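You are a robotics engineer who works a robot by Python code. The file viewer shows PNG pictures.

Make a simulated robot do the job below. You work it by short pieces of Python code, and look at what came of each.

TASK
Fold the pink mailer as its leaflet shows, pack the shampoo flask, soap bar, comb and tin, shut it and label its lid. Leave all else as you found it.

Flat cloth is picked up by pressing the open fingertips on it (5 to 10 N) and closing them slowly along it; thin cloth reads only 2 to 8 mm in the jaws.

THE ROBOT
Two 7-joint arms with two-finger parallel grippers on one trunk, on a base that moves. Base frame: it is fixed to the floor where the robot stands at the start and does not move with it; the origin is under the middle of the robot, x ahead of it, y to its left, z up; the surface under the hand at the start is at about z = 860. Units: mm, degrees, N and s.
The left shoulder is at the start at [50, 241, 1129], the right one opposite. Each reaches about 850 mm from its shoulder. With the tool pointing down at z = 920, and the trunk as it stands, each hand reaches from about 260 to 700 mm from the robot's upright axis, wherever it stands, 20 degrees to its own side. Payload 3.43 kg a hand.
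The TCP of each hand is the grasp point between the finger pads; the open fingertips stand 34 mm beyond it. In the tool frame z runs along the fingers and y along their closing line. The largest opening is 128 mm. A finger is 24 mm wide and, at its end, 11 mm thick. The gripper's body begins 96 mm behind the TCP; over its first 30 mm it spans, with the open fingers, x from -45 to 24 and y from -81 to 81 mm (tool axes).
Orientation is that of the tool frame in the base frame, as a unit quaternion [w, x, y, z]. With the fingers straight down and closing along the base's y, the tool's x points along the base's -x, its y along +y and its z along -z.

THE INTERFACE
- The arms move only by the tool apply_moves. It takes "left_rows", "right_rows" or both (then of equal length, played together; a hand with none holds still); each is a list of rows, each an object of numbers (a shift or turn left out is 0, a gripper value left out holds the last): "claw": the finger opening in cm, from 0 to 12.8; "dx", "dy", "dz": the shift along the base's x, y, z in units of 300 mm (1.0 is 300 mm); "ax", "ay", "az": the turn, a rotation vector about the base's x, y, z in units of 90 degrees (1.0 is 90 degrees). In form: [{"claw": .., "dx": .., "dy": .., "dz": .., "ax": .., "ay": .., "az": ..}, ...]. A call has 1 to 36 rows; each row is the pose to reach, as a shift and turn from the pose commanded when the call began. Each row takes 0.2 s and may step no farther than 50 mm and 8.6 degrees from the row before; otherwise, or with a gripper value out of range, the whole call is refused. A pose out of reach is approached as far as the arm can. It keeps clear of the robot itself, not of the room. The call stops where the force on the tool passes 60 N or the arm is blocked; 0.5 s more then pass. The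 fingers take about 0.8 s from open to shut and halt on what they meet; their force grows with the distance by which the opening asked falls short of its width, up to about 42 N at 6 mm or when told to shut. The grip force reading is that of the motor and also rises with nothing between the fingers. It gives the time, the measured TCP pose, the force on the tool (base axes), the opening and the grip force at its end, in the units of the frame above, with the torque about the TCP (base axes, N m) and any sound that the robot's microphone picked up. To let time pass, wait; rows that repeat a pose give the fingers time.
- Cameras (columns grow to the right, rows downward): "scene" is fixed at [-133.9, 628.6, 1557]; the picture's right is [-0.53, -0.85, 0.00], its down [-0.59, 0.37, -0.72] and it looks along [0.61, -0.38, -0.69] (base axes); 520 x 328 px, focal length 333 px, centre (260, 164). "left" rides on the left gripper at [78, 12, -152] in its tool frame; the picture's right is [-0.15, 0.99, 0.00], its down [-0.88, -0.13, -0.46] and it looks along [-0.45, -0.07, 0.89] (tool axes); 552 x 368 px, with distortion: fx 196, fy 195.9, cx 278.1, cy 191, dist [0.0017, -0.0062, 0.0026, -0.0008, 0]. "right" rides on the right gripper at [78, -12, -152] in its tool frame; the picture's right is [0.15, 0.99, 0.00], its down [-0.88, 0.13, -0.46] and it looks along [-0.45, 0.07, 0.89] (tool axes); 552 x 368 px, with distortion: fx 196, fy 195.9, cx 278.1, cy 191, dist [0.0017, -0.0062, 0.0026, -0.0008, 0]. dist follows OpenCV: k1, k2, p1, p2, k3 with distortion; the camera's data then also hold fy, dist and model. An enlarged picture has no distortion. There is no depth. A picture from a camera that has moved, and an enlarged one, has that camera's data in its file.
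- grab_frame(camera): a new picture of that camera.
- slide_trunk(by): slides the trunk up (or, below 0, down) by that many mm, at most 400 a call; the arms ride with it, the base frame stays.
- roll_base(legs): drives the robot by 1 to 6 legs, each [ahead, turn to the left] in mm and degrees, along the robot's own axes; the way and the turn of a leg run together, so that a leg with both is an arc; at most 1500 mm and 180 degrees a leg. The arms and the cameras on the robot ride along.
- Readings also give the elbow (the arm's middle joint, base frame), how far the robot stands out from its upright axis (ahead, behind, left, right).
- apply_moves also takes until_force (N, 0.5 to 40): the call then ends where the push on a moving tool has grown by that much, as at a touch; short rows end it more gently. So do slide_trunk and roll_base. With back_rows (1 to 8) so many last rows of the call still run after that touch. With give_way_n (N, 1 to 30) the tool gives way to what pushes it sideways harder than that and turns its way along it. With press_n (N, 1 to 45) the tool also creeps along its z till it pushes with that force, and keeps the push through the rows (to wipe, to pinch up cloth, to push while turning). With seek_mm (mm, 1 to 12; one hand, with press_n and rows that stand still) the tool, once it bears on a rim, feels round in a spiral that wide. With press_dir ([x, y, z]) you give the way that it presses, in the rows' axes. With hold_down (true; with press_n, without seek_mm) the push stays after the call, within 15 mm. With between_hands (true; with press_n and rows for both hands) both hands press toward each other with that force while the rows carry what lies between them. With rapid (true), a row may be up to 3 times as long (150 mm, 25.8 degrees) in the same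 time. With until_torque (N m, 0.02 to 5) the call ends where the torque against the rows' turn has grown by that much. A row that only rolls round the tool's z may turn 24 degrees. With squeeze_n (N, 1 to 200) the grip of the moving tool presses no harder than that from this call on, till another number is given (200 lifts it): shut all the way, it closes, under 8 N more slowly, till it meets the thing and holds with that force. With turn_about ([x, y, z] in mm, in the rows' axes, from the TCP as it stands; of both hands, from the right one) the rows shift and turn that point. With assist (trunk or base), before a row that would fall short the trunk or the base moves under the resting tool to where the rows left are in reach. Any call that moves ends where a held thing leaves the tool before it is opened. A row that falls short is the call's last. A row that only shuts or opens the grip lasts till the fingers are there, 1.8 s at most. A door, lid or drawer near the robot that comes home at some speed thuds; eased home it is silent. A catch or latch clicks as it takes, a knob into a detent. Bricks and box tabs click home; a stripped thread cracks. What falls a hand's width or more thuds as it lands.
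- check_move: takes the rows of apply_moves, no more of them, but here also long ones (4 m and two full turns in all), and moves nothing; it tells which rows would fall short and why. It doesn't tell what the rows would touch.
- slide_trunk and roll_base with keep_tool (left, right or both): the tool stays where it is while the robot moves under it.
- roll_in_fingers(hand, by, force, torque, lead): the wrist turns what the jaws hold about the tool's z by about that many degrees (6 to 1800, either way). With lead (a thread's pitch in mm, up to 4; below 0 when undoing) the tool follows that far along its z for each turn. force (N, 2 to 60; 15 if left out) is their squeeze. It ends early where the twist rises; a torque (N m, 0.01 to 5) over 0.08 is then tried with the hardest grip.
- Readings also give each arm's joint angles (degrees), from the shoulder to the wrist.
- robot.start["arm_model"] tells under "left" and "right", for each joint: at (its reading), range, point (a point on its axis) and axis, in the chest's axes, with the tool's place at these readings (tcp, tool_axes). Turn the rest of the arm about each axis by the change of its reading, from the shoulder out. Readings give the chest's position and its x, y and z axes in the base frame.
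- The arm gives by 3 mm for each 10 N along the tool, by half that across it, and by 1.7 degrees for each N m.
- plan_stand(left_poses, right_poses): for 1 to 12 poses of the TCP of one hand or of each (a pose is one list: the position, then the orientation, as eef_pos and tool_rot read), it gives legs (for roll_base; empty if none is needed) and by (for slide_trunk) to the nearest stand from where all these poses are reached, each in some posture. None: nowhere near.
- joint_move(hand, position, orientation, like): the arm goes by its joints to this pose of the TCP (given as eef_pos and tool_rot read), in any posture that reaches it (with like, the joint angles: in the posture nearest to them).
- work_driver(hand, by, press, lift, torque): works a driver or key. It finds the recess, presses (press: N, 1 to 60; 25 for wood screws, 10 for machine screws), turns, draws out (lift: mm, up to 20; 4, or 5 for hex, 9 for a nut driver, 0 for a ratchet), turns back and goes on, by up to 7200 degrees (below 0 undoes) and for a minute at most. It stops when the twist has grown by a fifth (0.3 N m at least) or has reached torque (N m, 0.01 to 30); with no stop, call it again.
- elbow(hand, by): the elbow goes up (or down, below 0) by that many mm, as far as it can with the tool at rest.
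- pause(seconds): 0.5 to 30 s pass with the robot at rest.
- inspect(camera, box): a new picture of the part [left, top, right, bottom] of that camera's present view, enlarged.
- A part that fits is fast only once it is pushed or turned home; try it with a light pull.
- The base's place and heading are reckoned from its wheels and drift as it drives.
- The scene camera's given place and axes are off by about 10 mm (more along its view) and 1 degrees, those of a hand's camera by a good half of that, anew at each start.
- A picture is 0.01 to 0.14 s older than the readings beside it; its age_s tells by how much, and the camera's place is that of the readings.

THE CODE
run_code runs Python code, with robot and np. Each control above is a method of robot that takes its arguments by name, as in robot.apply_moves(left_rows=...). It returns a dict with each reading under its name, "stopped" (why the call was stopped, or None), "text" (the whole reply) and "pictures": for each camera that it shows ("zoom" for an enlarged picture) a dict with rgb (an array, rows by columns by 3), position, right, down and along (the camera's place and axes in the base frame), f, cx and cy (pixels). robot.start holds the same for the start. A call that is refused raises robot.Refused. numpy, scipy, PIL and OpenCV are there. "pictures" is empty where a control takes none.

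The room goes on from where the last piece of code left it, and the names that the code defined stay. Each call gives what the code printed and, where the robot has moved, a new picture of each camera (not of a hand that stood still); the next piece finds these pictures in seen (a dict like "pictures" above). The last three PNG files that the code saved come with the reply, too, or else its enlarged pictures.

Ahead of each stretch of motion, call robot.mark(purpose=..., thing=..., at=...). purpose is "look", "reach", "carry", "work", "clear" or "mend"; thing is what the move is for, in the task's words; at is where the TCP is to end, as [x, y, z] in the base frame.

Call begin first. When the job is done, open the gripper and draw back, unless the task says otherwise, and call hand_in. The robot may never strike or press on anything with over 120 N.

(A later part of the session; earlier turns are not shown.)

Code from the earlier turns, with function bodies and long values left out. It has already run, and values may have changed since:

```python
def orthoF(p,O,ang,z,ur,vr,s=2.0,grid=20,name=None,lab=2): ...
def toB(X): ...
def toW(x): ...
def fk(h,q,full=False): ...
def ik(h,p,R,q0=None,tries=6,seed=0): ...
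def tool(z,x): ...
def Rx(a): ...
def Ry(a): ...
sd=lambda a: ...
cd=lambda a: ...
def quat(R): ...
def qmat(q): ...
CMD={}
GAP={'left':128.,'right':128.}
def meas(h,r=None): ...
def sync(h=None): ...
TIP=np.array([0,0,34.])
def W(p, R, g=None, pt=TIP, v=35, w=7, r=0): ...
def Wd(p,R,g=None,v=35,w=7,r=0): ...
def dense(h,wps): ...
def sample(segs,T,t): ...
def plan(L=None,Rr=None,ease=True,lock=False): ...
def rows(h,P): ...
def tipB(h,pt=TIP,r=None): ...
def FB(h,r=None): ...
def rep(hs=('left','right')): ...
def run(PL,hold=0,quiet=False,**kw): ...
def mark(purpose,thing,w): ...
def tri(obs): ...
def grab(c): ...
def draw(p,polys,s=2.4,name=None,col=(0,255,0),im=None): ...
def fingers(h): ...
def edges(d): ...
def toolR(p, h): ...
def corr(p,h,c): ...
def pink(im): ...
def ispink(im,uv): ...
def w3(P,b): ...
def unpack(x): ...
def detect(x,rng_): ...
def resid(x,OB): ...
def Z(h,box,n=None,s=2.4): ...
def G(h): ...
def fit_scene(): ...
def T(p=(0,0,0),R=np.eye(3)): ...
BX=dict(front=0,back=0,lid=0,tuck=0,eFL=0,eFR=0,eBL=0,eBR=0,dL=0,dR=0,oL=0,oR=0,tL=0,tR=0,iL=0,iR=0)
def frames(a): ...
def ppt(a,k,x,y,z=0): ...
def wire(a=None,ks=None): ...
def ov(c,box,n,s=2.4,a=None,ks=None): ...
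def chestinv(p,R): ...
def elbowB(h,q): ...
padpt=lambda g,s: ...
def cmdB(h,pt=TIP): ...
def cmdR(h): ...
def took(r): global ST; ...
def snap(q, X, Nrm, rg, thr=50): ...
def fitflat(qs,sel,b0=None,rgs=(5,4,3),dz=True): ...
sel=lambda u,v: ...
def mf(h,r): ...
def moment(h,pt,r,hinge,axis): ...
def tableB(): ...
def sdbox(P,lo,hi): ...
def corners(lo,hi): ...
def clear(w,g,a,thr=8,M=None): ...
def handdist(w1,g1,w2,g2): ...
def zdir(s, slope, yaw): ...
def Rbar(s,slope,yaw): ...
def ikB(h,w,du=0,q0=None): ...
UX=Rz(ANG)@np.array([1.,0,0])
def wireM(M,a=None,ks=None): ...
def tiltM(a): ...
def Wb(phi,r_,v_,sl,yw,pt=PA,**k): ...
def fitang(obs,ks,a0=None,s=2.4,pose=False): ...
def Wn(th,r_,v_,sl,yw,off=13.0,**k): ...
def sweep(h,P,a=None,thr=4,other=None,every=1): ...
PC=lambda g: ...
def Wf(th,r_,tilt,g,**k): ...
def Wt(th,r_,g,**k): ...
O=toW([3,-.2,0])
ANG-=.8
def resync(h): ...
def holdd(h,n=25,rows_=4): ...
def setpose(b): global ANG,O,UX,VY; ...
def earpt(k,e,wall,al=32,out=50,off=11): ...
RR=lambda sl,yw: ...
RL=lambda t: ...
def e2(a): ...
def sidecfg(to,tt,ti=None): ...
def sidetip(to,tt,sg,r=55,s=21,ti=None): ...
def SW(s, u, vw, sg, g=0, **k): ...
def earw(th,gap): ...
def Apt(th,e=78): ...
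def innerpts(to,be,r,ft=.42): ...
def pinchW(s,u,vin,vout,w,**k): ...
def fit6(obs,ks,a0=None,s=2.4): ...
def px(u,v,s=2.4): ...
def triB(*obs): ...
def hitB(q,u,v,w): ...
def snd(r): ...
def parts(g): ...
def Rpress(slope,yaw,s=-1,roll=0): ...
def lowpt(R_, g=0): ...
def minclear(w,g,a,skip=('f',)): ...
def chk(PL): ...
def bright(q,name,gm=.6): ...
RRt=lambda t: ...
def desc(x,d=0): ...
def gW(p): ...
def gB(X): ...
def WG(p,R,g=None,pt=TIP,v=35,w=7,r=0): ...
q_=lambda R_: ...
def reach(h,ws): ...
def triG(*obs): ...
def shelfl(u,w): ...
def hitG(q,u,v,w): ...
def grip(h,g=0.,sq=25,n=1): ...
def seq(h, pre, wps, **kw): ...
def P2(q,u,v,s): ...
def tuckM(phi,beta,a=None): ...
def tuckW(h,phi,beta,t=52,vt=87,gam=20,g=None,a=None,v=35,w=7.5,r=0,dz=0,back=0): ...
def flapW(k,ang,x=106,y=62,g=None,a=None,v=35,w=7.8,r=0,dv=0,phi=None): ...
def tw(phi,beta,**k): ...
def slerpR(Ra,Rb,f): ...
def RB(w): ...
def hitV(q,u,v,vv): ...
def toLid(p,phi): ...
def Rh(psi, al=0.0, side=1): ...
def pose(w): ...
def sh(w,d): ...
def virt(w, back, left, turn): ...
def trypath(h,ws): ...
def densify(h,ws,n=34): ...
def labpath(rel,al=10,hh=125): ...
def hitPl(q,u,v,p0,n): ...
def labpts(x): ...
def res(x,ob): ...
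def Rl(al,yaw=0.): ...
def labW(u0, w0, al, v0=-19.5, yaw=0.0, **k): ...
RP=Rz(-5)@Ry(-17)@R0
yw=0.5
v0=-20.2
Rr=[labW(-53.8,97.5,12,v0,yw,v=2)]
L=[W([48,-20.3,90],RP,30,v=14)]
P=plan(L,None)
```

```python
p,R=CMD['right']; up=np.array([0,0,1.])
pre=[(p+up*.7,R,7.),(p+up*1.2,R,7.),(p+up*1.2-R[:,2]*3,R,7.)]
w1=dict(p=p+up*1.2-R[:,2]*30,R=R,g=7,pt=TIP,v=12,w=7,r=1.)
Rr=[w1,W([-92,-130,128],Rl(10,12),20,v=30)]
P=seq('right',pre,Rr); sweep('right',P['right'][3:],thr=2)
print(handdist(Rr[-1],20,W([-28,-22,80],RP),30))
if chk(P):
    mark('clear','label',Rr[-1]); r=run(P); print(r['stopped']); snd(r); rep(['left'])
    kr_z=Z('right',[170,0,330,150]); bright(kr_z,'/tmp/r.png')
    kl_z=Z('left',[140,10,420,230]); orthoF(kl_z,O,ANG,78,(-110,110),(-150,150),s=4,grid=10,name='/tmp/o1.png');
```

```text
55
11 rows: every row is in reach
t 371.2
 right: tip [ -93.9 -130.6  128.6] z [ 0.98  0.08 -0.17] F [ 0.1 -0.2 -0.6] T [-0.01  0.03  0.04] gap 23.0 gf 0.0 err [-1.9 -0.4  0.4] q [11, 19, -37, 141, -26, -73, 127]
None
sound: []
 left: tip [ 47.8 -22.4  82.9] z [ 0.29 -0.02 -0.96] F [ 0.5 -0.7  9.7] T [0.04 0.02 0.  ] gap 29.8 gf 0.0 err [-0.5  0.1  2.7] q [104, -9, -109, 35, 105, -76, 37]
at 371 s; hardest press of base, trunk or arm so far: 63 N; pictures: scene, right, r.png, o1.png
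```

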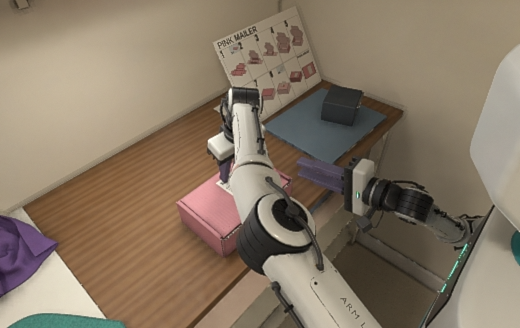

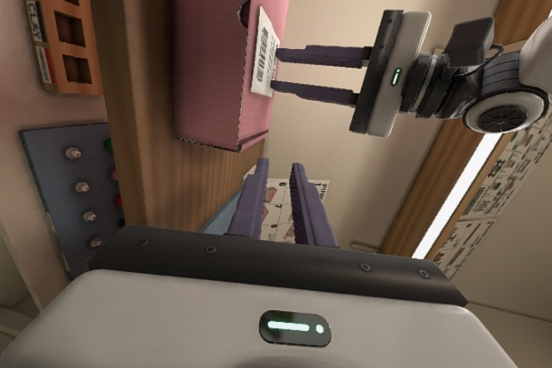

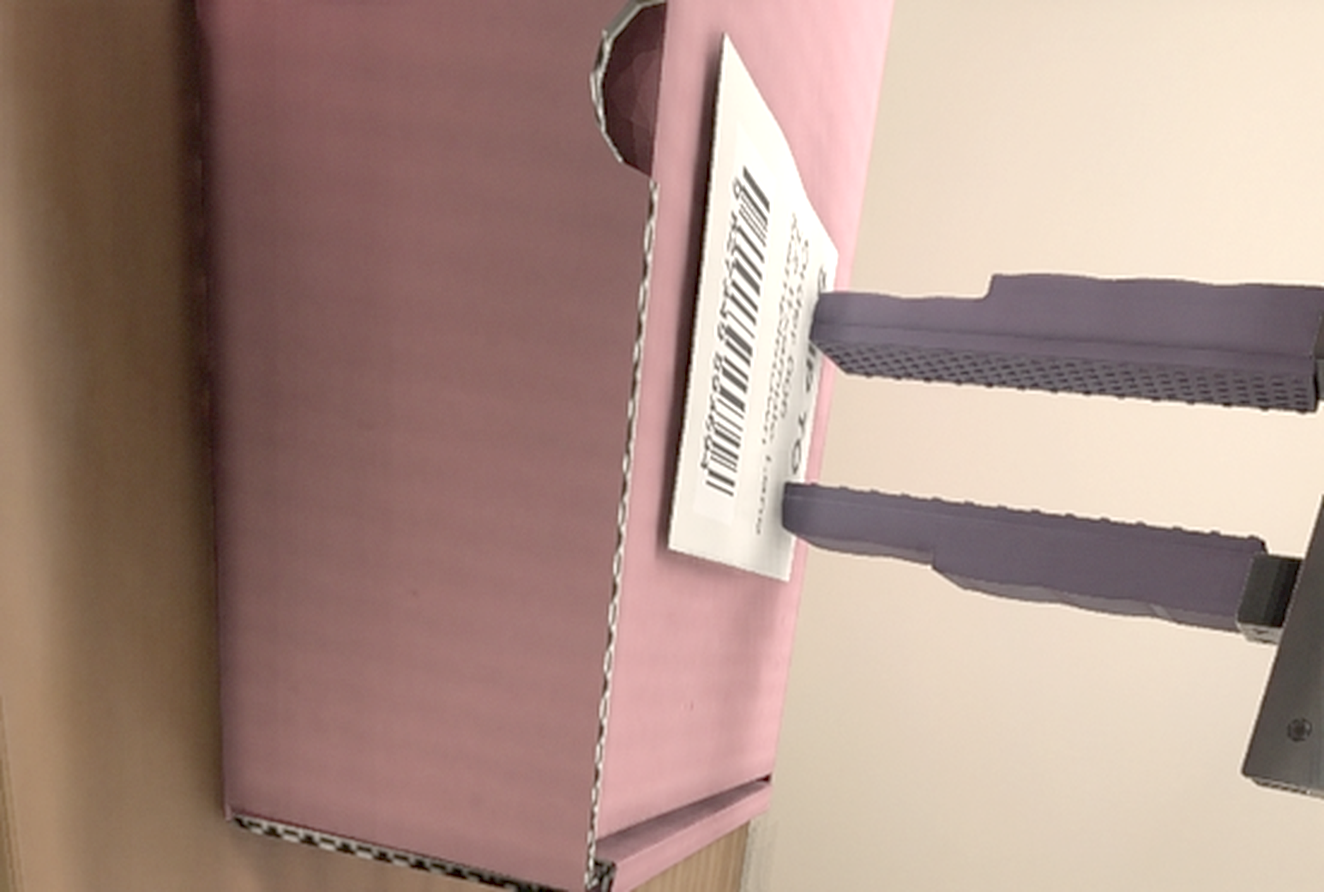

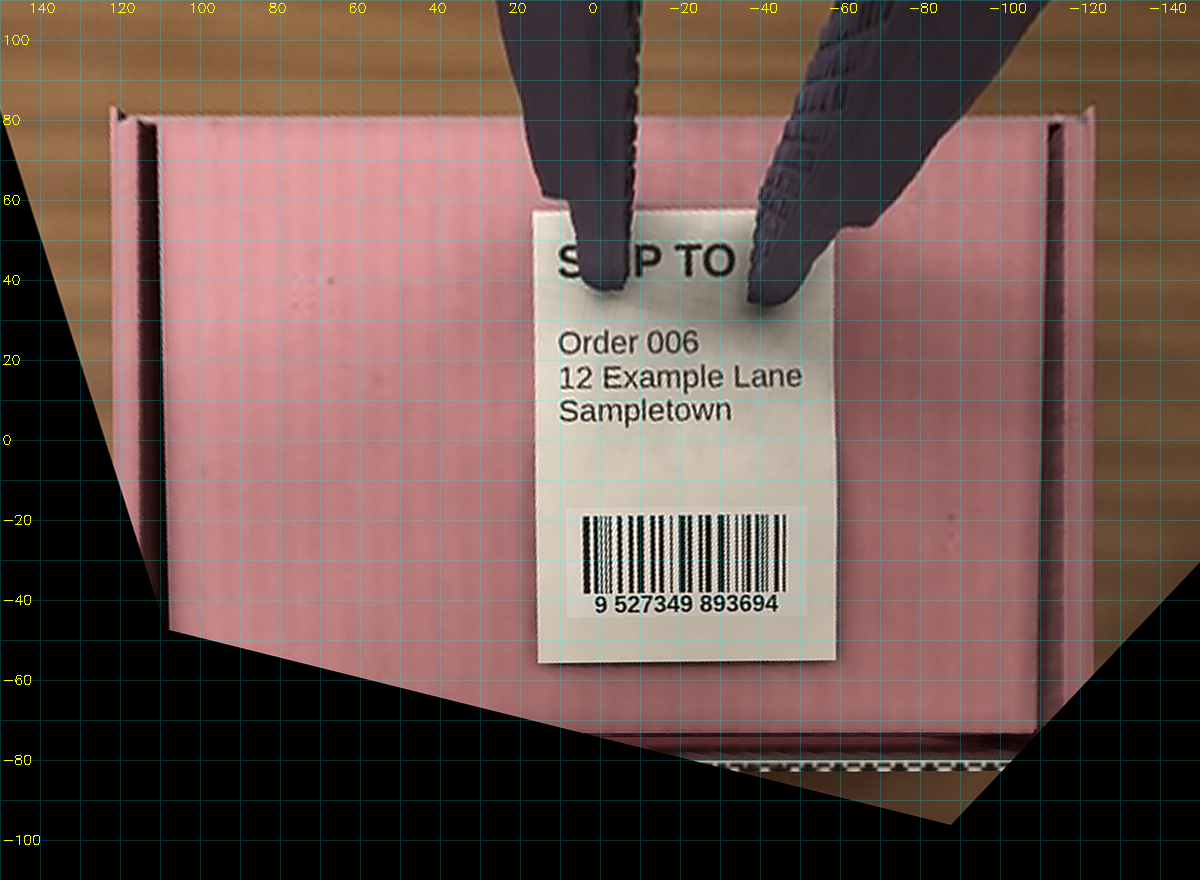

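```python
p,R=CMD['left']
P={'left':[(p-UX*d,R,30.) for d in (0,2,6,11,15)]}
if chk(P):
    mark('work','label',W([-36,-21,80],RP)); r=run(P,press_n=6,press_dir=[0,0,-1],hold_down=True); print(r['stopped']); snd(r)
    kl_z=Z('left',[140,10,420,240]); orthoF(kl_z,O,ANG,78,(-110,110),(-150,150),s=4,grid=10,name='/tmp/o1.png');
    kr_z=Z('right',[170,0,330,150]); bright(kr_z,'/tmp/r.png')
```

```text
5 rows: every row is in reach
t 372.6
 left: tip [ 35.8 -21.5  82.5] z [ 0.3  -0.02 -0.95] F [ 2.7 -0.5  5.5] T [ 0.04 -0.12 -0.03] gap 29.8 gf 0.1 err [ 0.2 -0.1  1.5] q [106, -5, -109, 44, 104, -75, 42]
None
sound: []
at 373 s; hardest press of base, trunk or arm so far: 63 N; pictures: scene, right, left, o1.png, r.png
```

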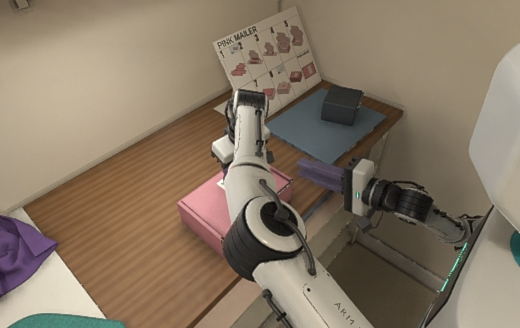

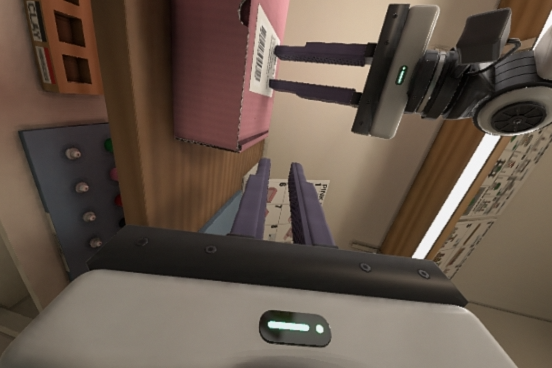

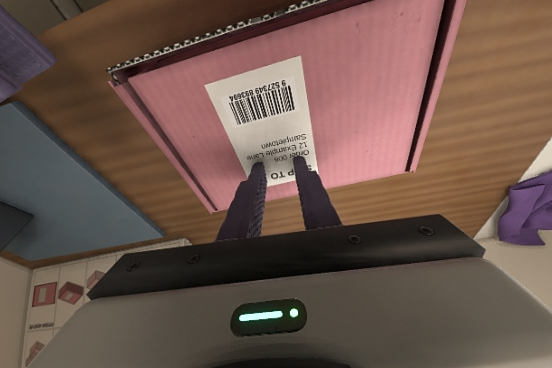

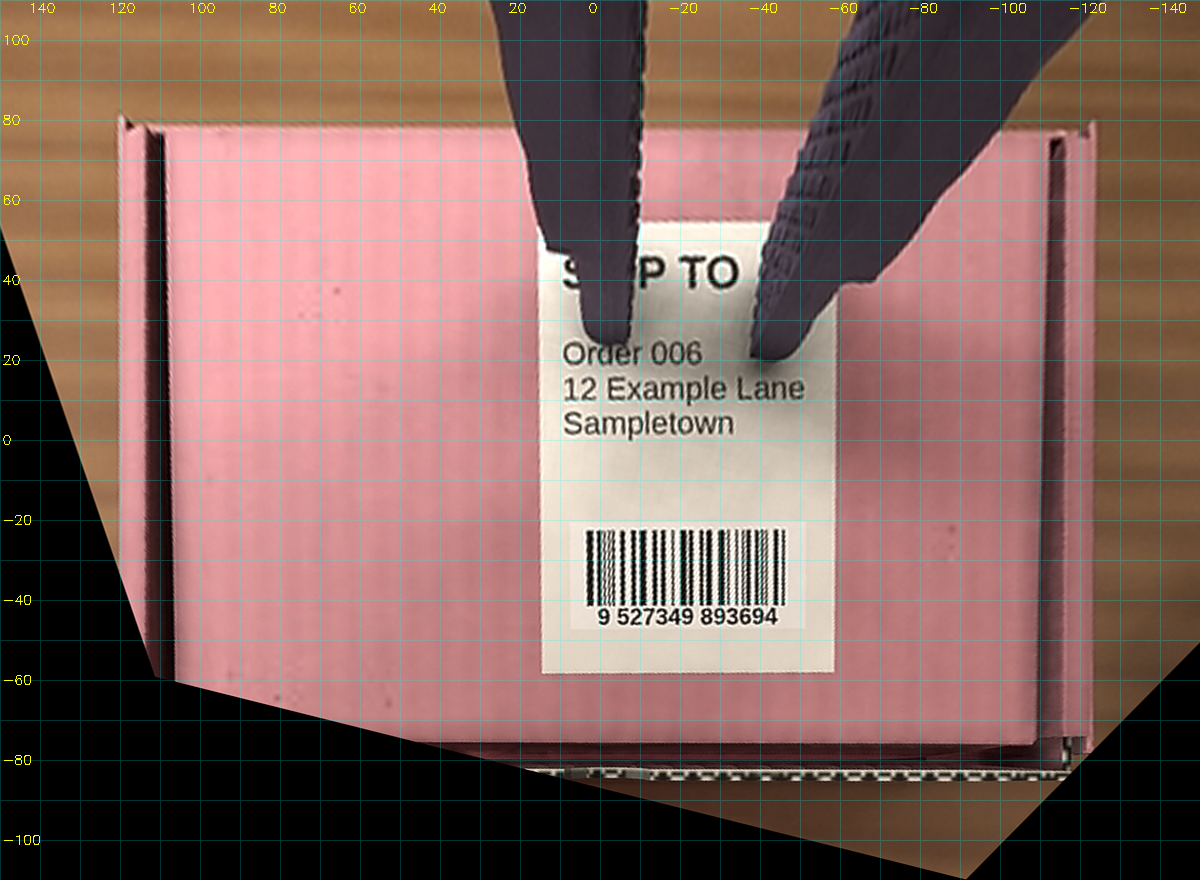

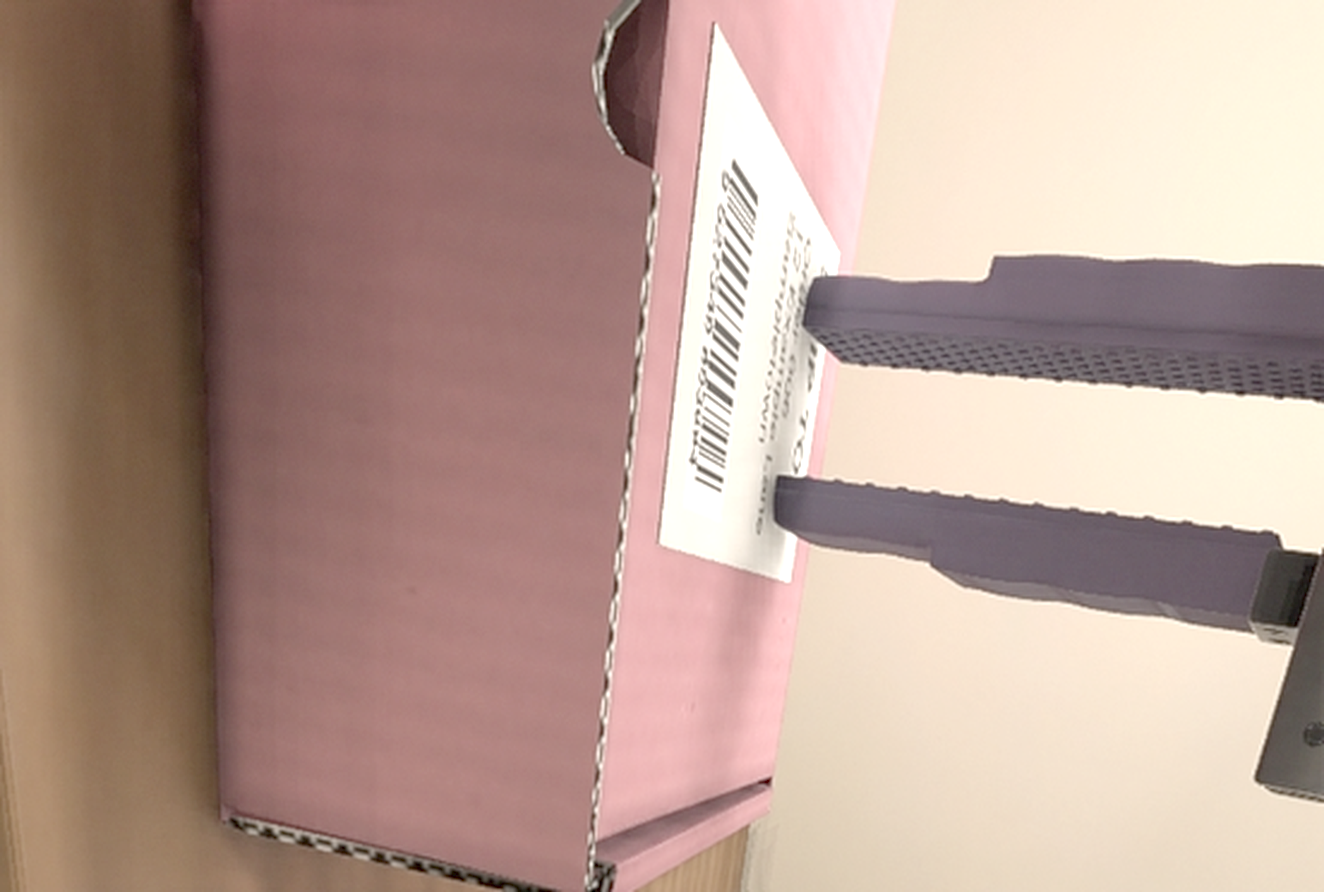

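```python
p,R=CMD['left']
ds=np.r_[0,np.linspace(2,72,15),72,72]
P={'left':[(p-UX*d-np.array([0,0,d*0.03]),R,30.) for d in ds]}
print(handdist(dict(p=P['left'][-1][0],R=R),30,dict(zip('pR',meas('right'))),20))
if chk(P):
    r=run(P,press_n=9,press_dir=[0,0,-1]); print(r['stopped']); snd(r)
    kl_z=Z('left',[120,60,440,250]); orthoF(kl_z,O,ANG,78,(-110,110),(-150,150),s=4,grid=10,name='/tmp/o1.png');
    kr_z=Z('right',[170,0,330,150]); bright(kr_z,'/tmp/r.png')
```

```text
50
18 rows: every row is in reach
t 376.5
 left: tip [-35.7 -22.3  81.4] z [ 0.3  -0.02 -0.95] F [ 4.5 -0.   8.1] T [ 0.02 -0.14 -0.01] gap 29.8 gf 0.3 err [0.4 0.  2.1] q [111, 4, -108, 72, 100, -73, 60]
None
sound: []
at 376 s; hardest press of base, trunk or arm so far: 63 N; pictures: scene, left, o1.png, r.png
```

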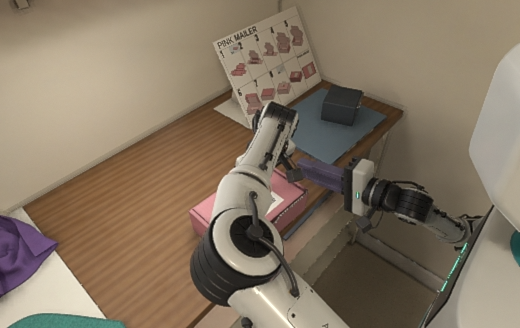

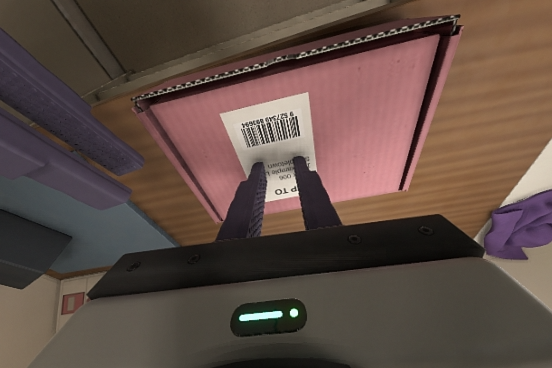

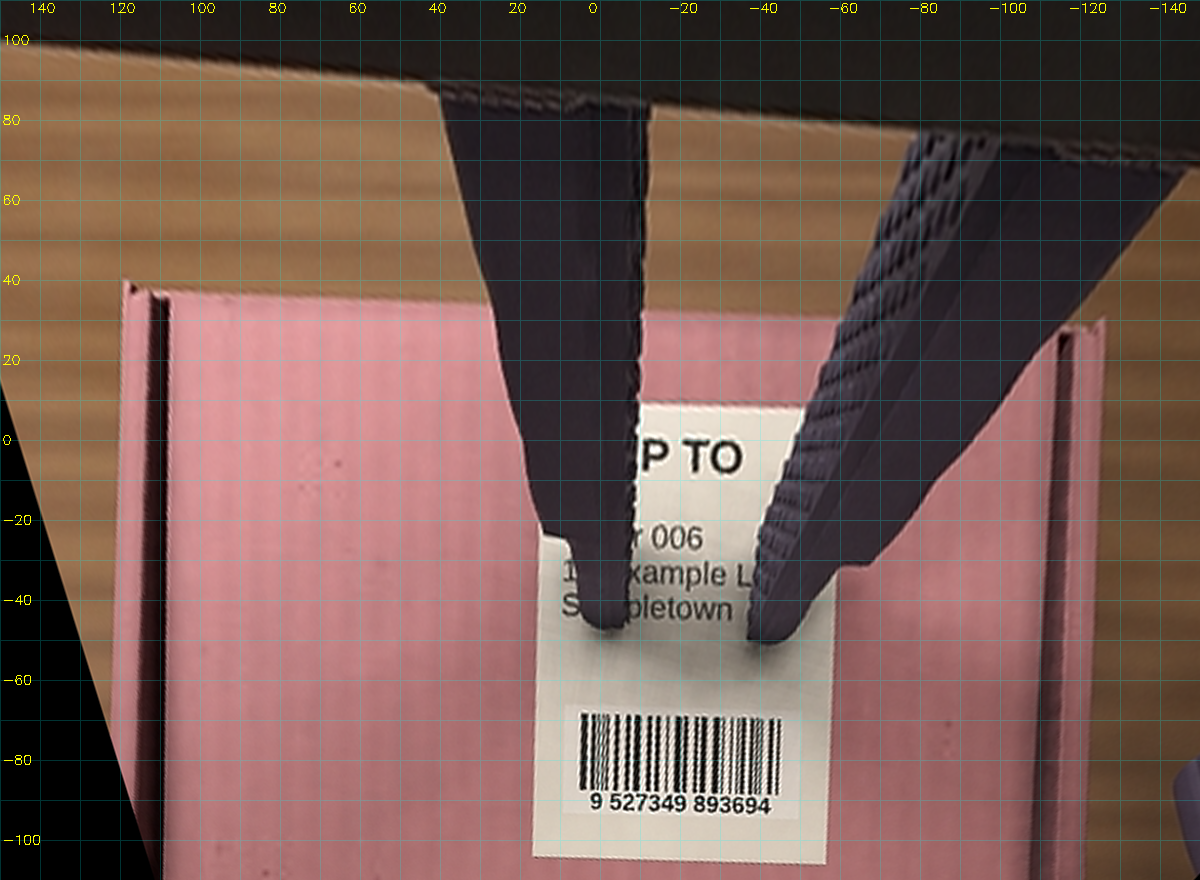

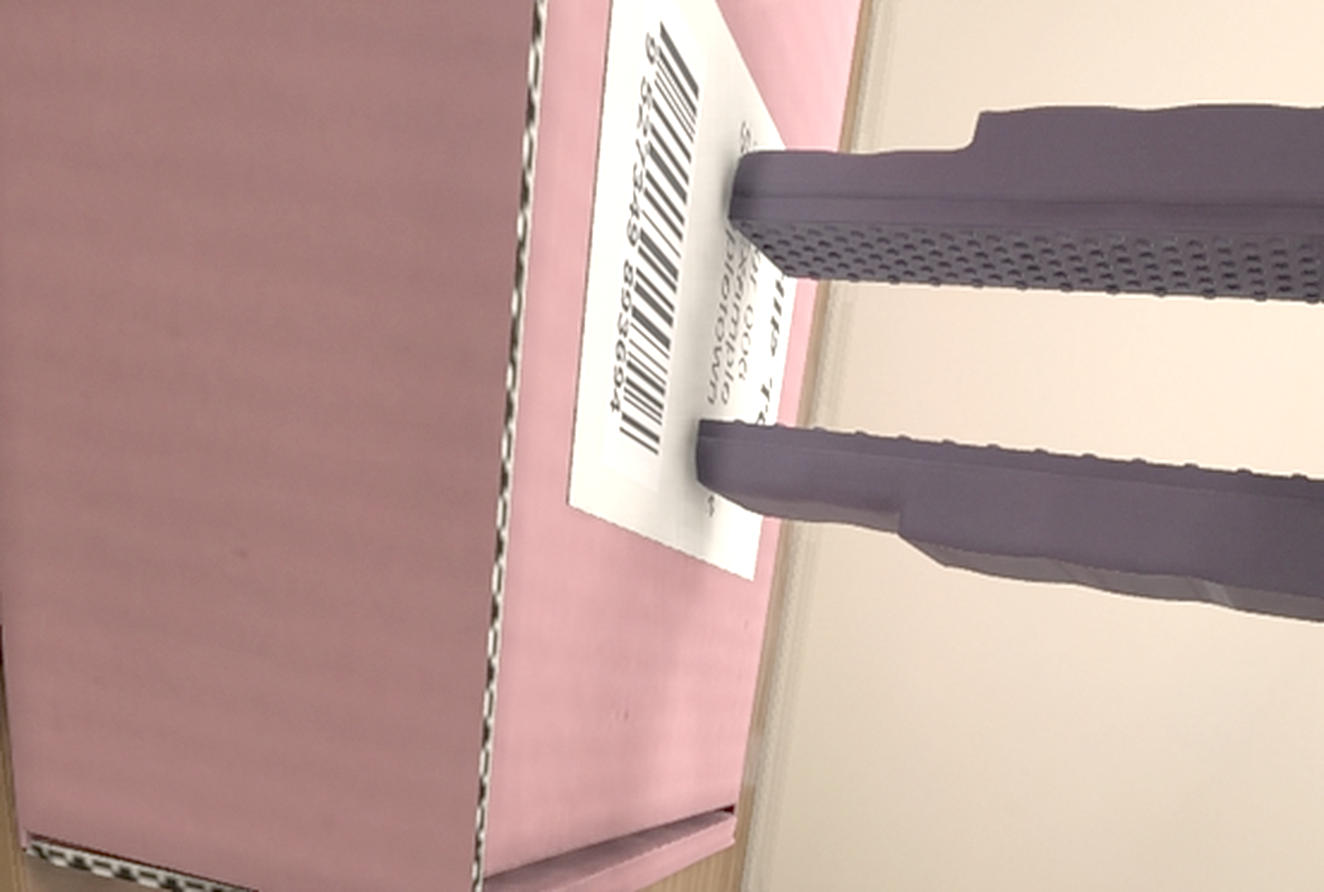

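```python
kl_z=G('left'); orthoF(kl_z,O,ANG,1,(-200,0),(-200,200),s=3,grid=10,name='/tmp/o1.png')
print('front top',hitB(kl_z,322,237,78).round(1),hitB(kl_z,1100,40,78).round(1))
O_old,ANG_old=O.copy(),ANG
setpose(np.r_[toW([-46.5,-0.5,0])[:2],ANG-2.2]); O[2]=861.5; BX.update(lid=tuckM(-2.3,0)[2])
draw(kl_z,wire(BX,['front','lid','tL','tR']),name='/tmp/l.png'); rep()
for yw_,al in ((20,10),(30,10),(30,3),(40,5)):
    Rq=Rh(yw_,al); Rm=Rh((yw_+8)/2+4,al)
    Rr=[W([-108,-105,112],Rm,6,v=28,r=1.2),W([-106,-22,52],Rq,0,v=26,r=.5)]
    rest=[W([-40,-20,52],Rq,0,v=10)]
    P=plan(None,Rr+rest); print(yw_,al,end=' '); chk(P); sweep('right',plan(None,Rr)['right'],thr=6,other='left'); print('   ',handdist(rest[0],0,dict(zip('pR',meas('left'))),30))
```

```text
front top [-133.6 -114.2   76.5] [-125.5  119.5   76.5]
 left: tip [ 11.6 -21.3  81.4] z [ 0.3  -0.01 -0.95] F [4.5 0.1 8.1] T [ 0.03 -0.14 -0.01] gap 29.8 gf 0.3 err [0.4 0.  2.1] q [111, 4, -108, 72, 100, -73, 60]
 right: tip [ -40.1 -131.2  129. ] z [ 0.98  0.12 -0.17] F [ 0.3  0.4 -0.3] T [0.   0.01 0.01] gap 20.3 gf 0.1 err [0.4 0.1 0.8] q [11, 20, -37, 141, -26, -72, 127]
20 10 15 rows: right hand would fall short: row 2, 3, 4 (row 2: joint 4 at its end (1 is at the shoulder); short by 18.0 mm and 3.0 degrees; another posture of the arm reaches the last pose; with assist the robot looks for a place from which the rows are in reach)
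  row 6 [-106.  -32.   59.] body/table:11 96
  row 7 [-106.  -22.   52.] body/table:4 98
    37
30 10 14 rows: right hand would fall short: row 2, 3, 4 (row 2: joint 4 at its end (1 is at the shoulder); short by 24.0 mm and 5.0 degrees; another posture of the arm reaches the last pose; with assist the robot looks for a place from which the rows are in reach)
  row 6 [-106.  -32.   59.] body/table:11 95
  row 7 [-106.  -22.   52.] body/table:4 96
    36
30 3 14 rows: right hand would fall short: row 2, 3 (row 2: joint 4 at its end (1 is at the shoulder); short by 18.0 mm and 4.0 degrees; another posture of the arm reaches the last pose; with assist the robot looks for a place from which the rows are in reach)
  row 5 [-107.  -52.   73.] body/table:8 92
  row 6 [-106.  -32.   59.] body/table:-6 96
  row 7 [-106.  -22.   52.] body/table:-13 wrist/table:10 99
    37
40 5 15 rows: right hand would fall short: row 2, 3, 4, 5 (row 2: joint 4 at its end (1 is at the shoulder); short by 14.0 mm and 4.0 degrees; another posture of the arm reaches the last pose; with assist the robot looks for a place from which the rows are in reach)
  row 6 [-106.  -33.   60.] body/table:-1 94
  row 7 [-106.  -22.   52.] body/table:-8 97
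    35
at 376 s; hardest press of base, trunk or arm so far: 63 N; pictures: scene, o1.png, l.png
```

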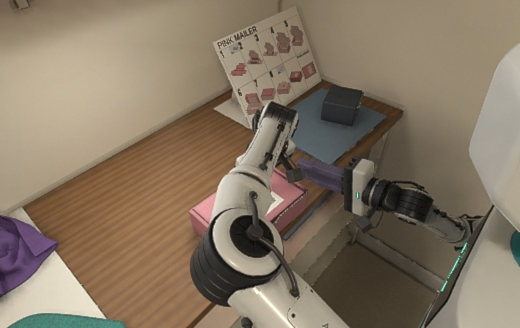

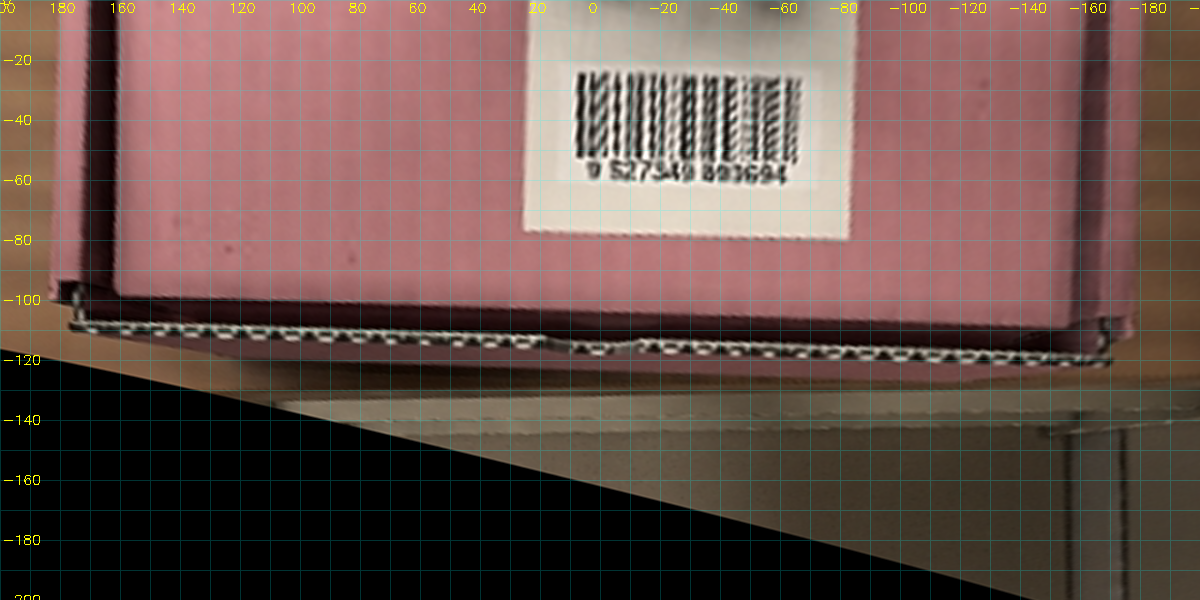

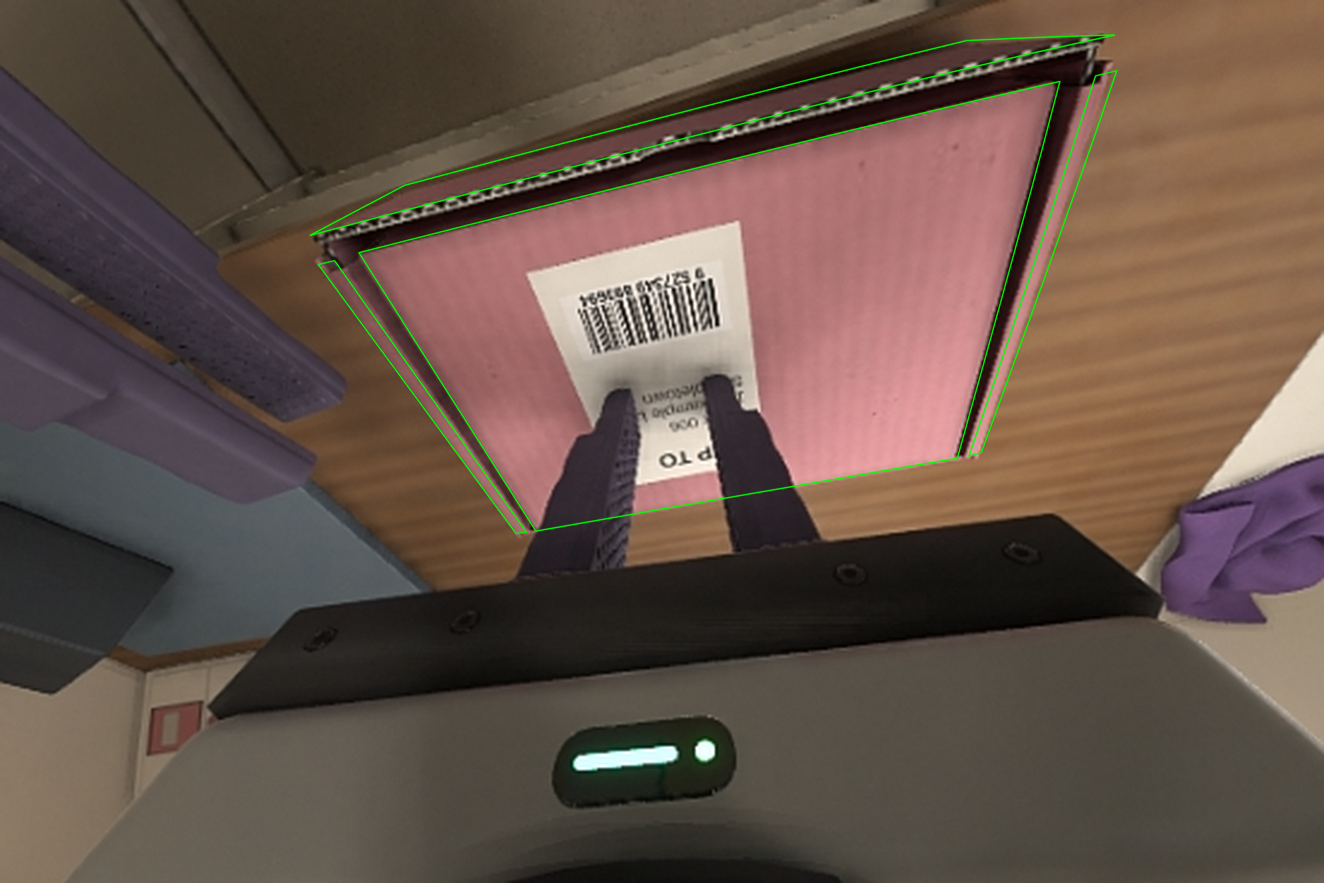

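```python
best=[]
for mids in ([(-60,-85,112,8,8),(-100,-45,98,14,8)],[(-55,-75,112,5,6),(-98,-35,98,12,6)],[(-62,-80,108,8,3),(-99,-40,96,16,4)],[(-50,-80,115,8,8),(-97,-25,100,18,8)]):
  for yw_,al in ((20,10),(26,10)):
    Rq=Rh(yw_,al)
    Rr=[W(m[:3],Rh(m[3],m[4]),g_,v=26,r=1.) for m,g_ in zip(mids,(4,0))]+[W([-100,-20,56],Rq,0,v=22,r=.5)]
    rest=[W([-40,-20,56],Rq,0,v=10)]
    P=plan(None,Rr+rest); print(mids,yw_,al,end=' '); ok=chk(P)
    if ok: sweep('right',plan(None,Rr)['right'],thr=5,other='left'); best.append((Rr,Rq))
```

```text
[(-60, -85, 112, 8, 8), (-100, -45, 98, 14, 8)] 20 10 14 rows: every row is in reach
  row 7 [-100.  -20.   56.] body/table:8 90
[(-60, -85, 112, 8, 8), (-100, -45, 98, 14, 8)] 26 10 14 rows: every row is in reach
  row 7 [-100.  -20.   56.] body/table:8 89
[(-55, -75, 112, 5, 6), (-98, -35, 98, 12, 6)] 20 10 14 rows: every row is in reach
  row 7 [-100.  -20.   56.] body/table:8 90
[(-55, -75, 112, 5, 6), (-98, -35, 98, 12, 6)] 26 10 14 rows: every row is in reach
  row 7 [-100.  -20.   56.] body/table:8 89
[(-62, -80, 108, 8, 3), (-99, -40, 96, 16, 4)] 20 10 14 rows: every row is in reach
  row 7 [-100.  -20.   56.] body/table:8 90
[(-62, -80, 108, 8, 3), (-99, -40, 96, 16, 4)] 26 10 14 rows: every row is in reach
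  row 7 [-100.  -20.   56.] body/table:8 89
[(-50, -80, 115, 8, 8), (-97, -25, 100, 18, 8)] 20 10 14 rows: every row is in reach
  row 7 [-100.  -20.   56.] body/table:8 90
[(-50, -80, 115, 8, 8), (-97, -25, 100, 18, 8)] 26 10 14 rows: every row is in reach
  row 7 [-100.  -20.   56.] body/table:8 89
at 376 s; hardest press of base, trunk or arm so far: 63 N; pictures: scene
```

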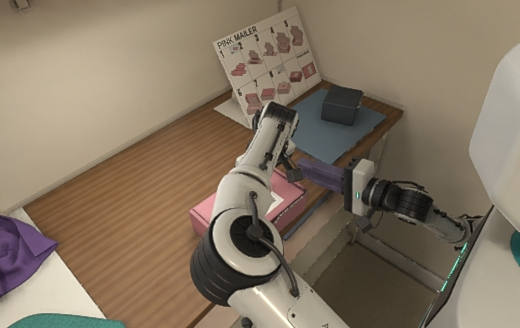

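```python
Rq=Rh(20,10)
Rr=[W([-60,-85,114],Rh(8,8),4,v=26,r=1.),W([-103,-42,100],Rh(14,8),0,v=26,r=1.),W([-100,-9,56],Rq,0,v=22,r=.6),W([-92,-9,55],Rq,0,v=8)]
rest=[W([-38.5,-9,55],Rq,0,v=5)]
P=plan(None,Rr); sweep('right',P['right'],thr=5,other='left')
if chk(plan(None,Rr+rest)):
    p,R=CMD['left']; r=run({'left':[(p,R,30.)]},press_n=8,press_dir=[0,0,-1],hold_down=True)
    mark('mend','the pink mailer',rest[0]); r=run(P,squeeze_n=200); print(r['stopped']); rep(['left'])
    if not r['stopped']:
        P=plan(None,[W([-64,-9,55],Rq,0,v=5)])
        r=run(P); print(r['stopped']); snd(r); rep(['left'])
        kl_z=Z('left',[100,20,470,250]); orthoF(kl_z,O,ANG,77,(-100,130),(-150,150),s=4,grid=10,name='/tmp/o1.png');
```

```text
row 7 [-96.  -9.  55.] body/table:7 85
  row 8 [-92.  -9.  55.] f+/front:2 f-/front:5 body/table:7 83
20 rows: every row is in reach
t 376.9
 left: tip [ 11.5 -21.5  81.3] z [ 0.3  -0.02 -0.96] F [ 2.9 -0.7  8.2] T [ 0.06 -0.2  -0.03] gap 29.8 gf 0.1 err [ 0.1 -0.1  2.2] q [111, 4, -108, 72, 100, -73, 60]
t 379.2
 right: tip [-91.9  -8.9  56.4] z [ 0.93  0.33 -0.17] F [ 0.5  1.2 -1.3] T [ 0.03 -0.01 -0.03] gap 0.0 gf 33.1 err [0.  0.4 1.2] q [5, 17, -54, 131, -40, -60, 138]
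None
 left: tip [ 11.3 -21.3  81.3] z [ 0.3  -0.02 -0.96] F [ 2.7 -0.2  7.9] T [ 0.04 -0.11 -0.08] gap 29.7 gf 0.1 err [-0.1  0.1  2.2] q [111, 4, -108, 72, 100, -73, 60]
t 380.8
 right: tip [-67.6  -9.3  56.1] z [ 0.93  0.33 -0.17] F [-6.2 -0.6  0.6] T [ 0.03  0.01 -0.02] gap 0.0 gf 32.2 err [-3.7 -0.1  1. ] q [8, 16, -52, 128, -36, -58, 137]
None
sound: []
 left: tip [ 11.7 -19.8  81.1] z [ 0.3  -0.01 -0.95] F [3.9 0.7 6.4] T [ 0.04 -0.1  -0.02] gap 29.9 gf 0.3 err [0.2 1.5 2. ] q [111, 4, -108, 72, 100, -72, 60]
at 381 s; hardest press of base, trunk or arm so far: 63 N; pictures: scene, right, o1.png
```

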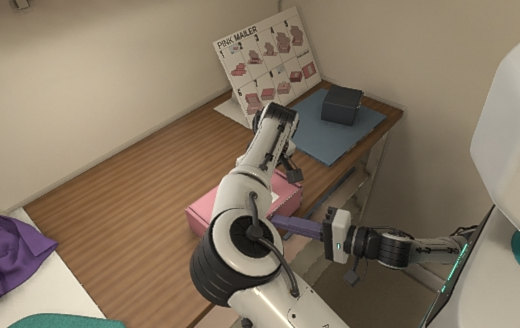

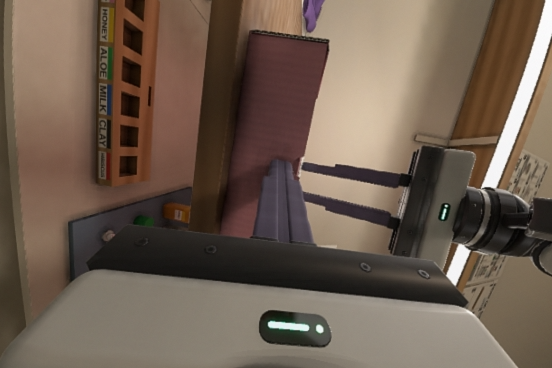

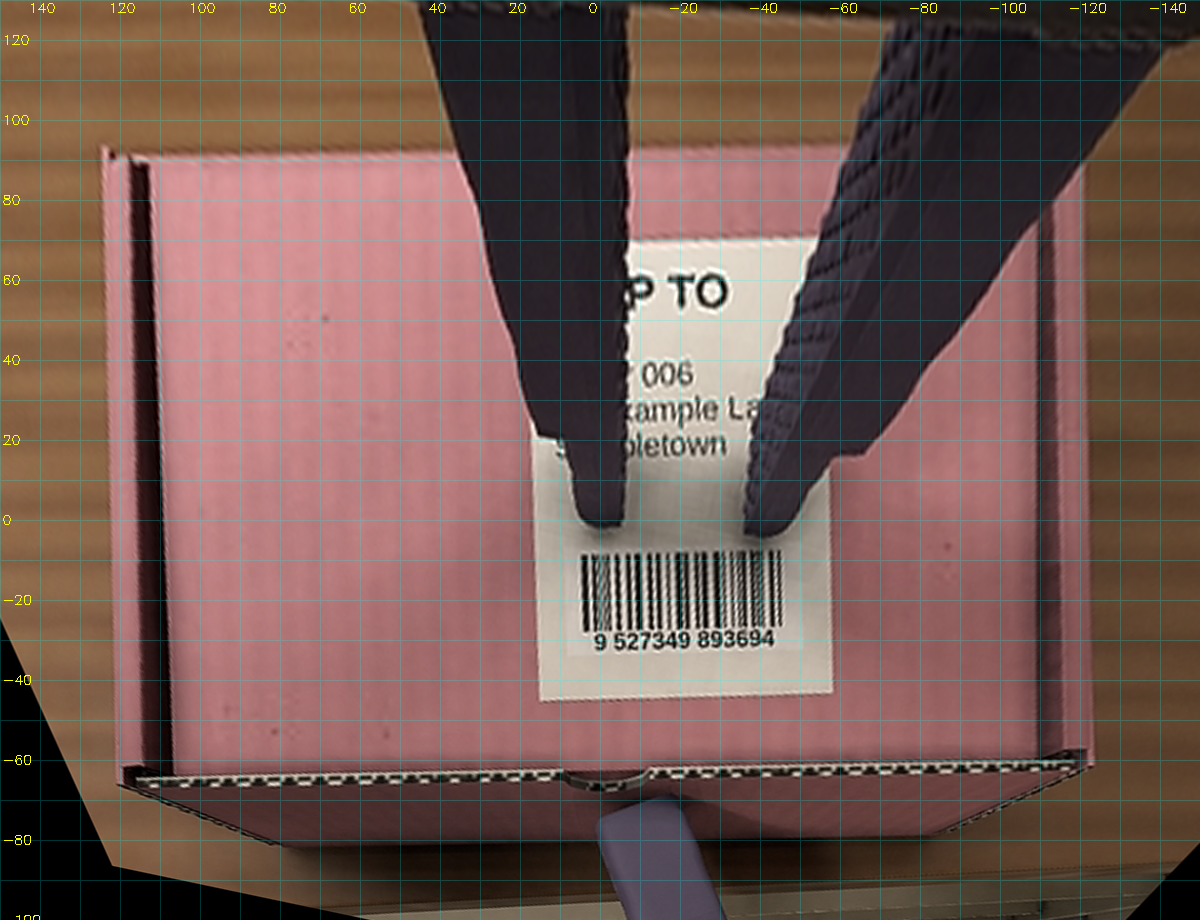

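```python
P=plan(None,[W([-31,-8,55],Rq,0,v=4.5)])
print(handdist(W([-31,-8,55],Rq),0,dict(zip('pR',meas('left'))),30))
if chk(P):
    mark('work','label',W([-31,-8,55],Rq)); r=run(P,hold=2); print(r['stopped']); snd(r); rep(['left'])
    kl_z=Z('left',[100,60,470,250]); orthoF(kl_z,O,ANG,77,(-70,140),(-150,150),s=4,grid=10,name='/tmp/o1.png');
```

```text
31
9 rows: every row is in reach
t 383.1
 right: tip [-33.9  -7.9  56.2] z [ 0.93  0.33 -0.17] F [-6.8 -0.7  0.2] T [ 0.02 -0.05 -0.04] gap 0.0 gf 32.6 err [-3.   0.3  1. ] q [13, 16, -50, 124, -31, -56, 138]
None
sound: []
 left: tip [ 11.3 -20.6  79.8] z [ 0.3  -0.01 -0.96] F [3.6 0.5 8.3] T [ 0.07 -0.15 -0.03] gap 29.9 gf 0.0 err [-0.1  0.7  0.7] q [111, 4, -108, 72, 100, -72, 60]
at 383 s; hardest press of base, trunk or arm so far: 63 N; pictures: scene, right, o1.png
```

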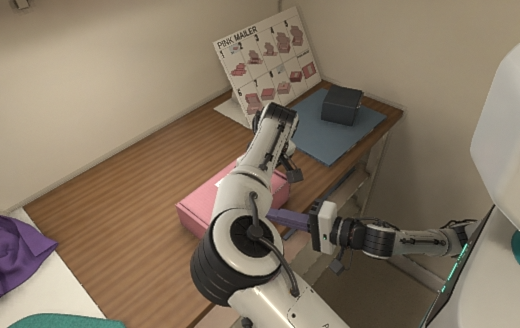

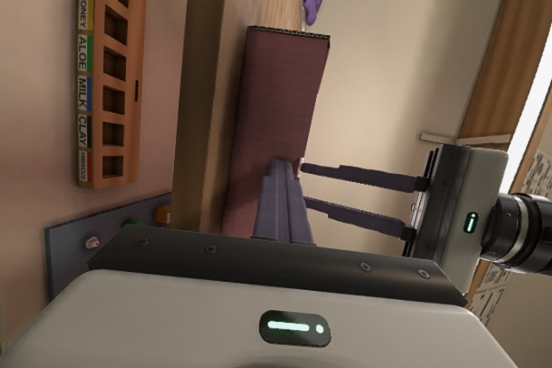

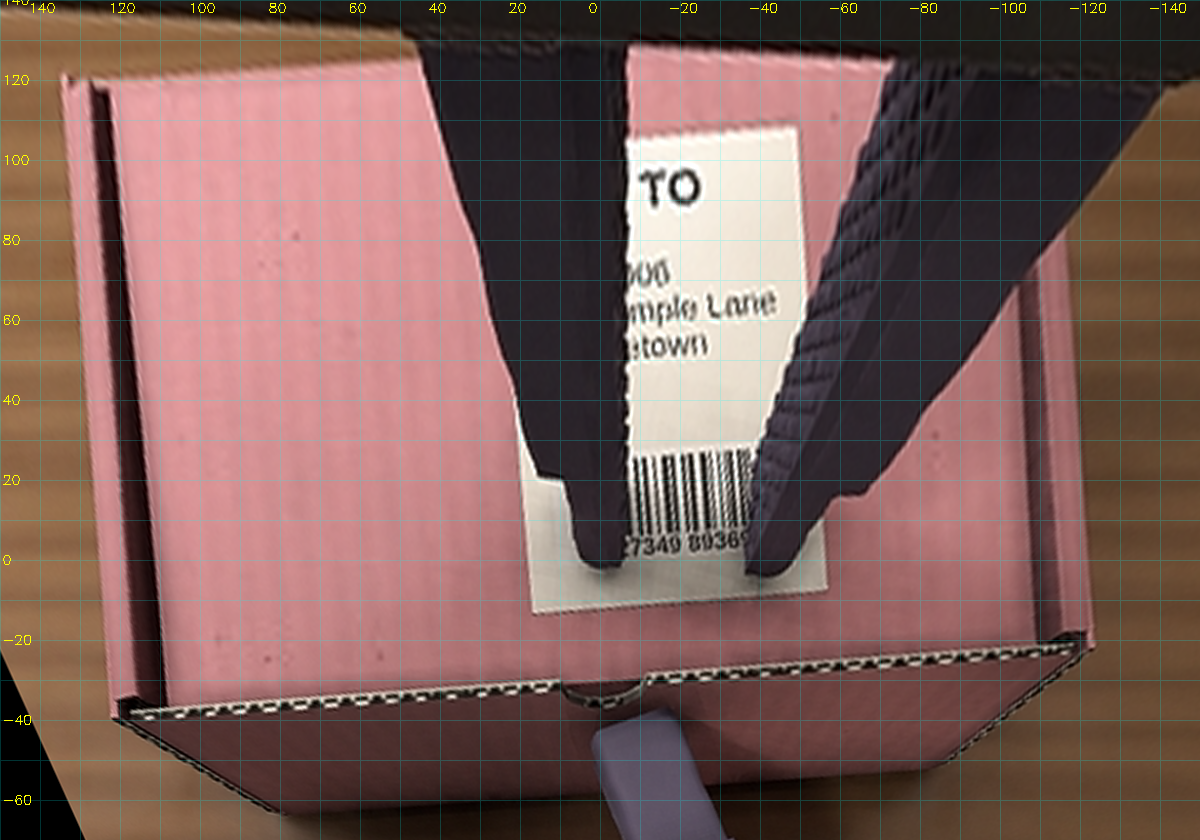

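```python
print(O,ANG)
print(GAP)
try: rep()
except Exception as e: print(e)
```

```text
[327.11608635 385.69823084 861.5       ] 13.677655115722484
{'left': 30.0, 'right': np.float64(0.0)}
 left: tip [ 11.3 -20.6  79.8] z [ 0.3  -0.01 -0.96] F [3.6 0.5 8.3] T [ 0.07 -0.15 -0.03] gap 29.9 gf 0.0 err [-0.1  0.7  0.7] q [111, 4, -108, 72, 100, -72, 60]
 right: tip [-33.9  -7.9  56.2] z [ 0.93  0.33 -0.17] F [-6.8 -0.7  0.2] T [ 0.02 -0.05 -0.04] gap 0.0 gf 32.6 err [-3.   0.3  1. ] q [13, 16, -50, 124, -31, -56, 138]
at 383 s; hardest press of base, trunk or arm so far: 63 N; pictures: none, as the robot has not moved
```

```python
print(RP.round(2)); print(Rq.round(2))
w=W([11,-21,80],RP,30); print(type(w), w)
print(CMD)
L=[W([10,-20,115],RP,30),W([-5,40,175],RP,60),W([-20,120,210],RP,80)]
Rr=[W([-60,-12,58],Rq,0),W([-90,-22,62],Rq,40),W([-110,-30,66],Rq,70)]
P=plan(L,Rr)
print(type(P), {k:len(v) for k,v in P.items()} if isinstance(P,dict) else len(P))
print(chk(P))
```

```text
[[-0.95  0.09  0.29]
 [ 0.08  1.   -0.03]
 [-0.29  0.   -0.96]]
[[-0.34  0.16  0.93]
 [ 0.94  0.06  0.34]
 [ 0.    0.98 -0.17]]
<class 'dict'> {'p': array([332.94294023, 366.39501598, 974.0143617 ]), 'R': array([[-0.94535775, -0.1508753 ,  0.28902487],
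       [-0.14428277,  0.9885528 ,  0.04411167],
       [-0.2923717 ,  0.        , -0.95630476]]), 'g': 30, 'pt': array([ 0.,  0., 34.]), 'v': 35, 'w': 7, 'r': 0}
{'left': (array([333.35369672, 365.75743422, 973.07285986]), array([[-9.41016692e-01, -1.85316679e-01,  2.83099479e-01],
       [-1.77195948e-01,  9.82678441e-01,  5.42648838e-02],
       [-2.88251943e-01,  9.00081007e-04, -9.57554180e-01]])), 'right': (array([271.0229277 , 352.02761547, 922.40403804]), array([[-0.55451993,  0.14450488,  0.8195279 ],
       [ 0.83217044,  0.09629138,  0.54609553],
       [ 0.        ,  0.98480775, -0.17364818]]))}
<class 'dict'> {'left': 8, 'right': 8}
8 rows: every row is in reach
True
at 383 s; hardest press of base, trunk or arm so far: 63 N; pictures: scene
```

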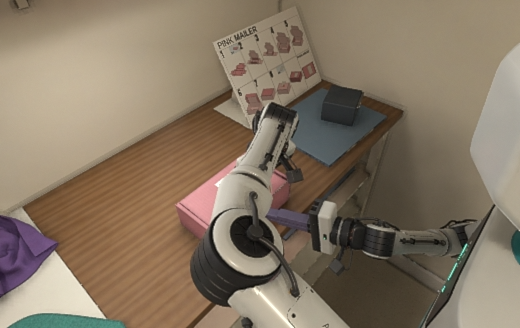

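```python
for a,b in zip(L,Rr):
    try: print(handdist(a,a['g'],b,b['g']))
    except Exception as e: print('hd',e)
if chk(P):
    mark('clear','pink mailer',L[-1])
    r=run(P,hold=1)
    rep()
```

```text
68
104
147
8 rows: every row is in reach
t 386.0
 left: tip [-21.9 119.2 205.6] z [ 0.29 -0.02 -0.96] F [-0.3  0.2 -0.5] T [0.   0.01 0.01] gap 79.9 gf 0.0 err [-1.9 -1.  -4.4] q [124, 28, -103, 85, 107, -85, 48]
 right: tip [-109.9  -31.    66. ] z [ 0.93  0.33 -0.17] F [ 0.4 -0.6  0.2] T [-0.01 -0.01 -0.03] gap 69.9 gf 0.1 err [ 0.  -0.9 -0.2] q [3, 21, -54, 138, -40, -61, 137]
 left: tip [-21.9 119.2 205.6] z [ 0.29 -0.02 -0.96] F [-0.3  0.2 -0.5] T [0.   0.01 0.01] gap 79.9 gf 0.0 err [-1.9 -1.  -4.4] q [124, 28, -103, 85, 107, -85, 48]
 right: tip [-109.9  -31.    66. ] z [ 0.93  0.33 -0.17] F [ 0.4 -0.6  0.2] T [-0.01 -0.01 -0.03] gap 69.9 gf 0.1 err [ 0.  -0.9 -0.2] q [3, 21, -54, 138, -40, -61, 137]
at 386 s; hardest press of base, trunk or arm so far: 63 N; pictures: scene, right, left
```

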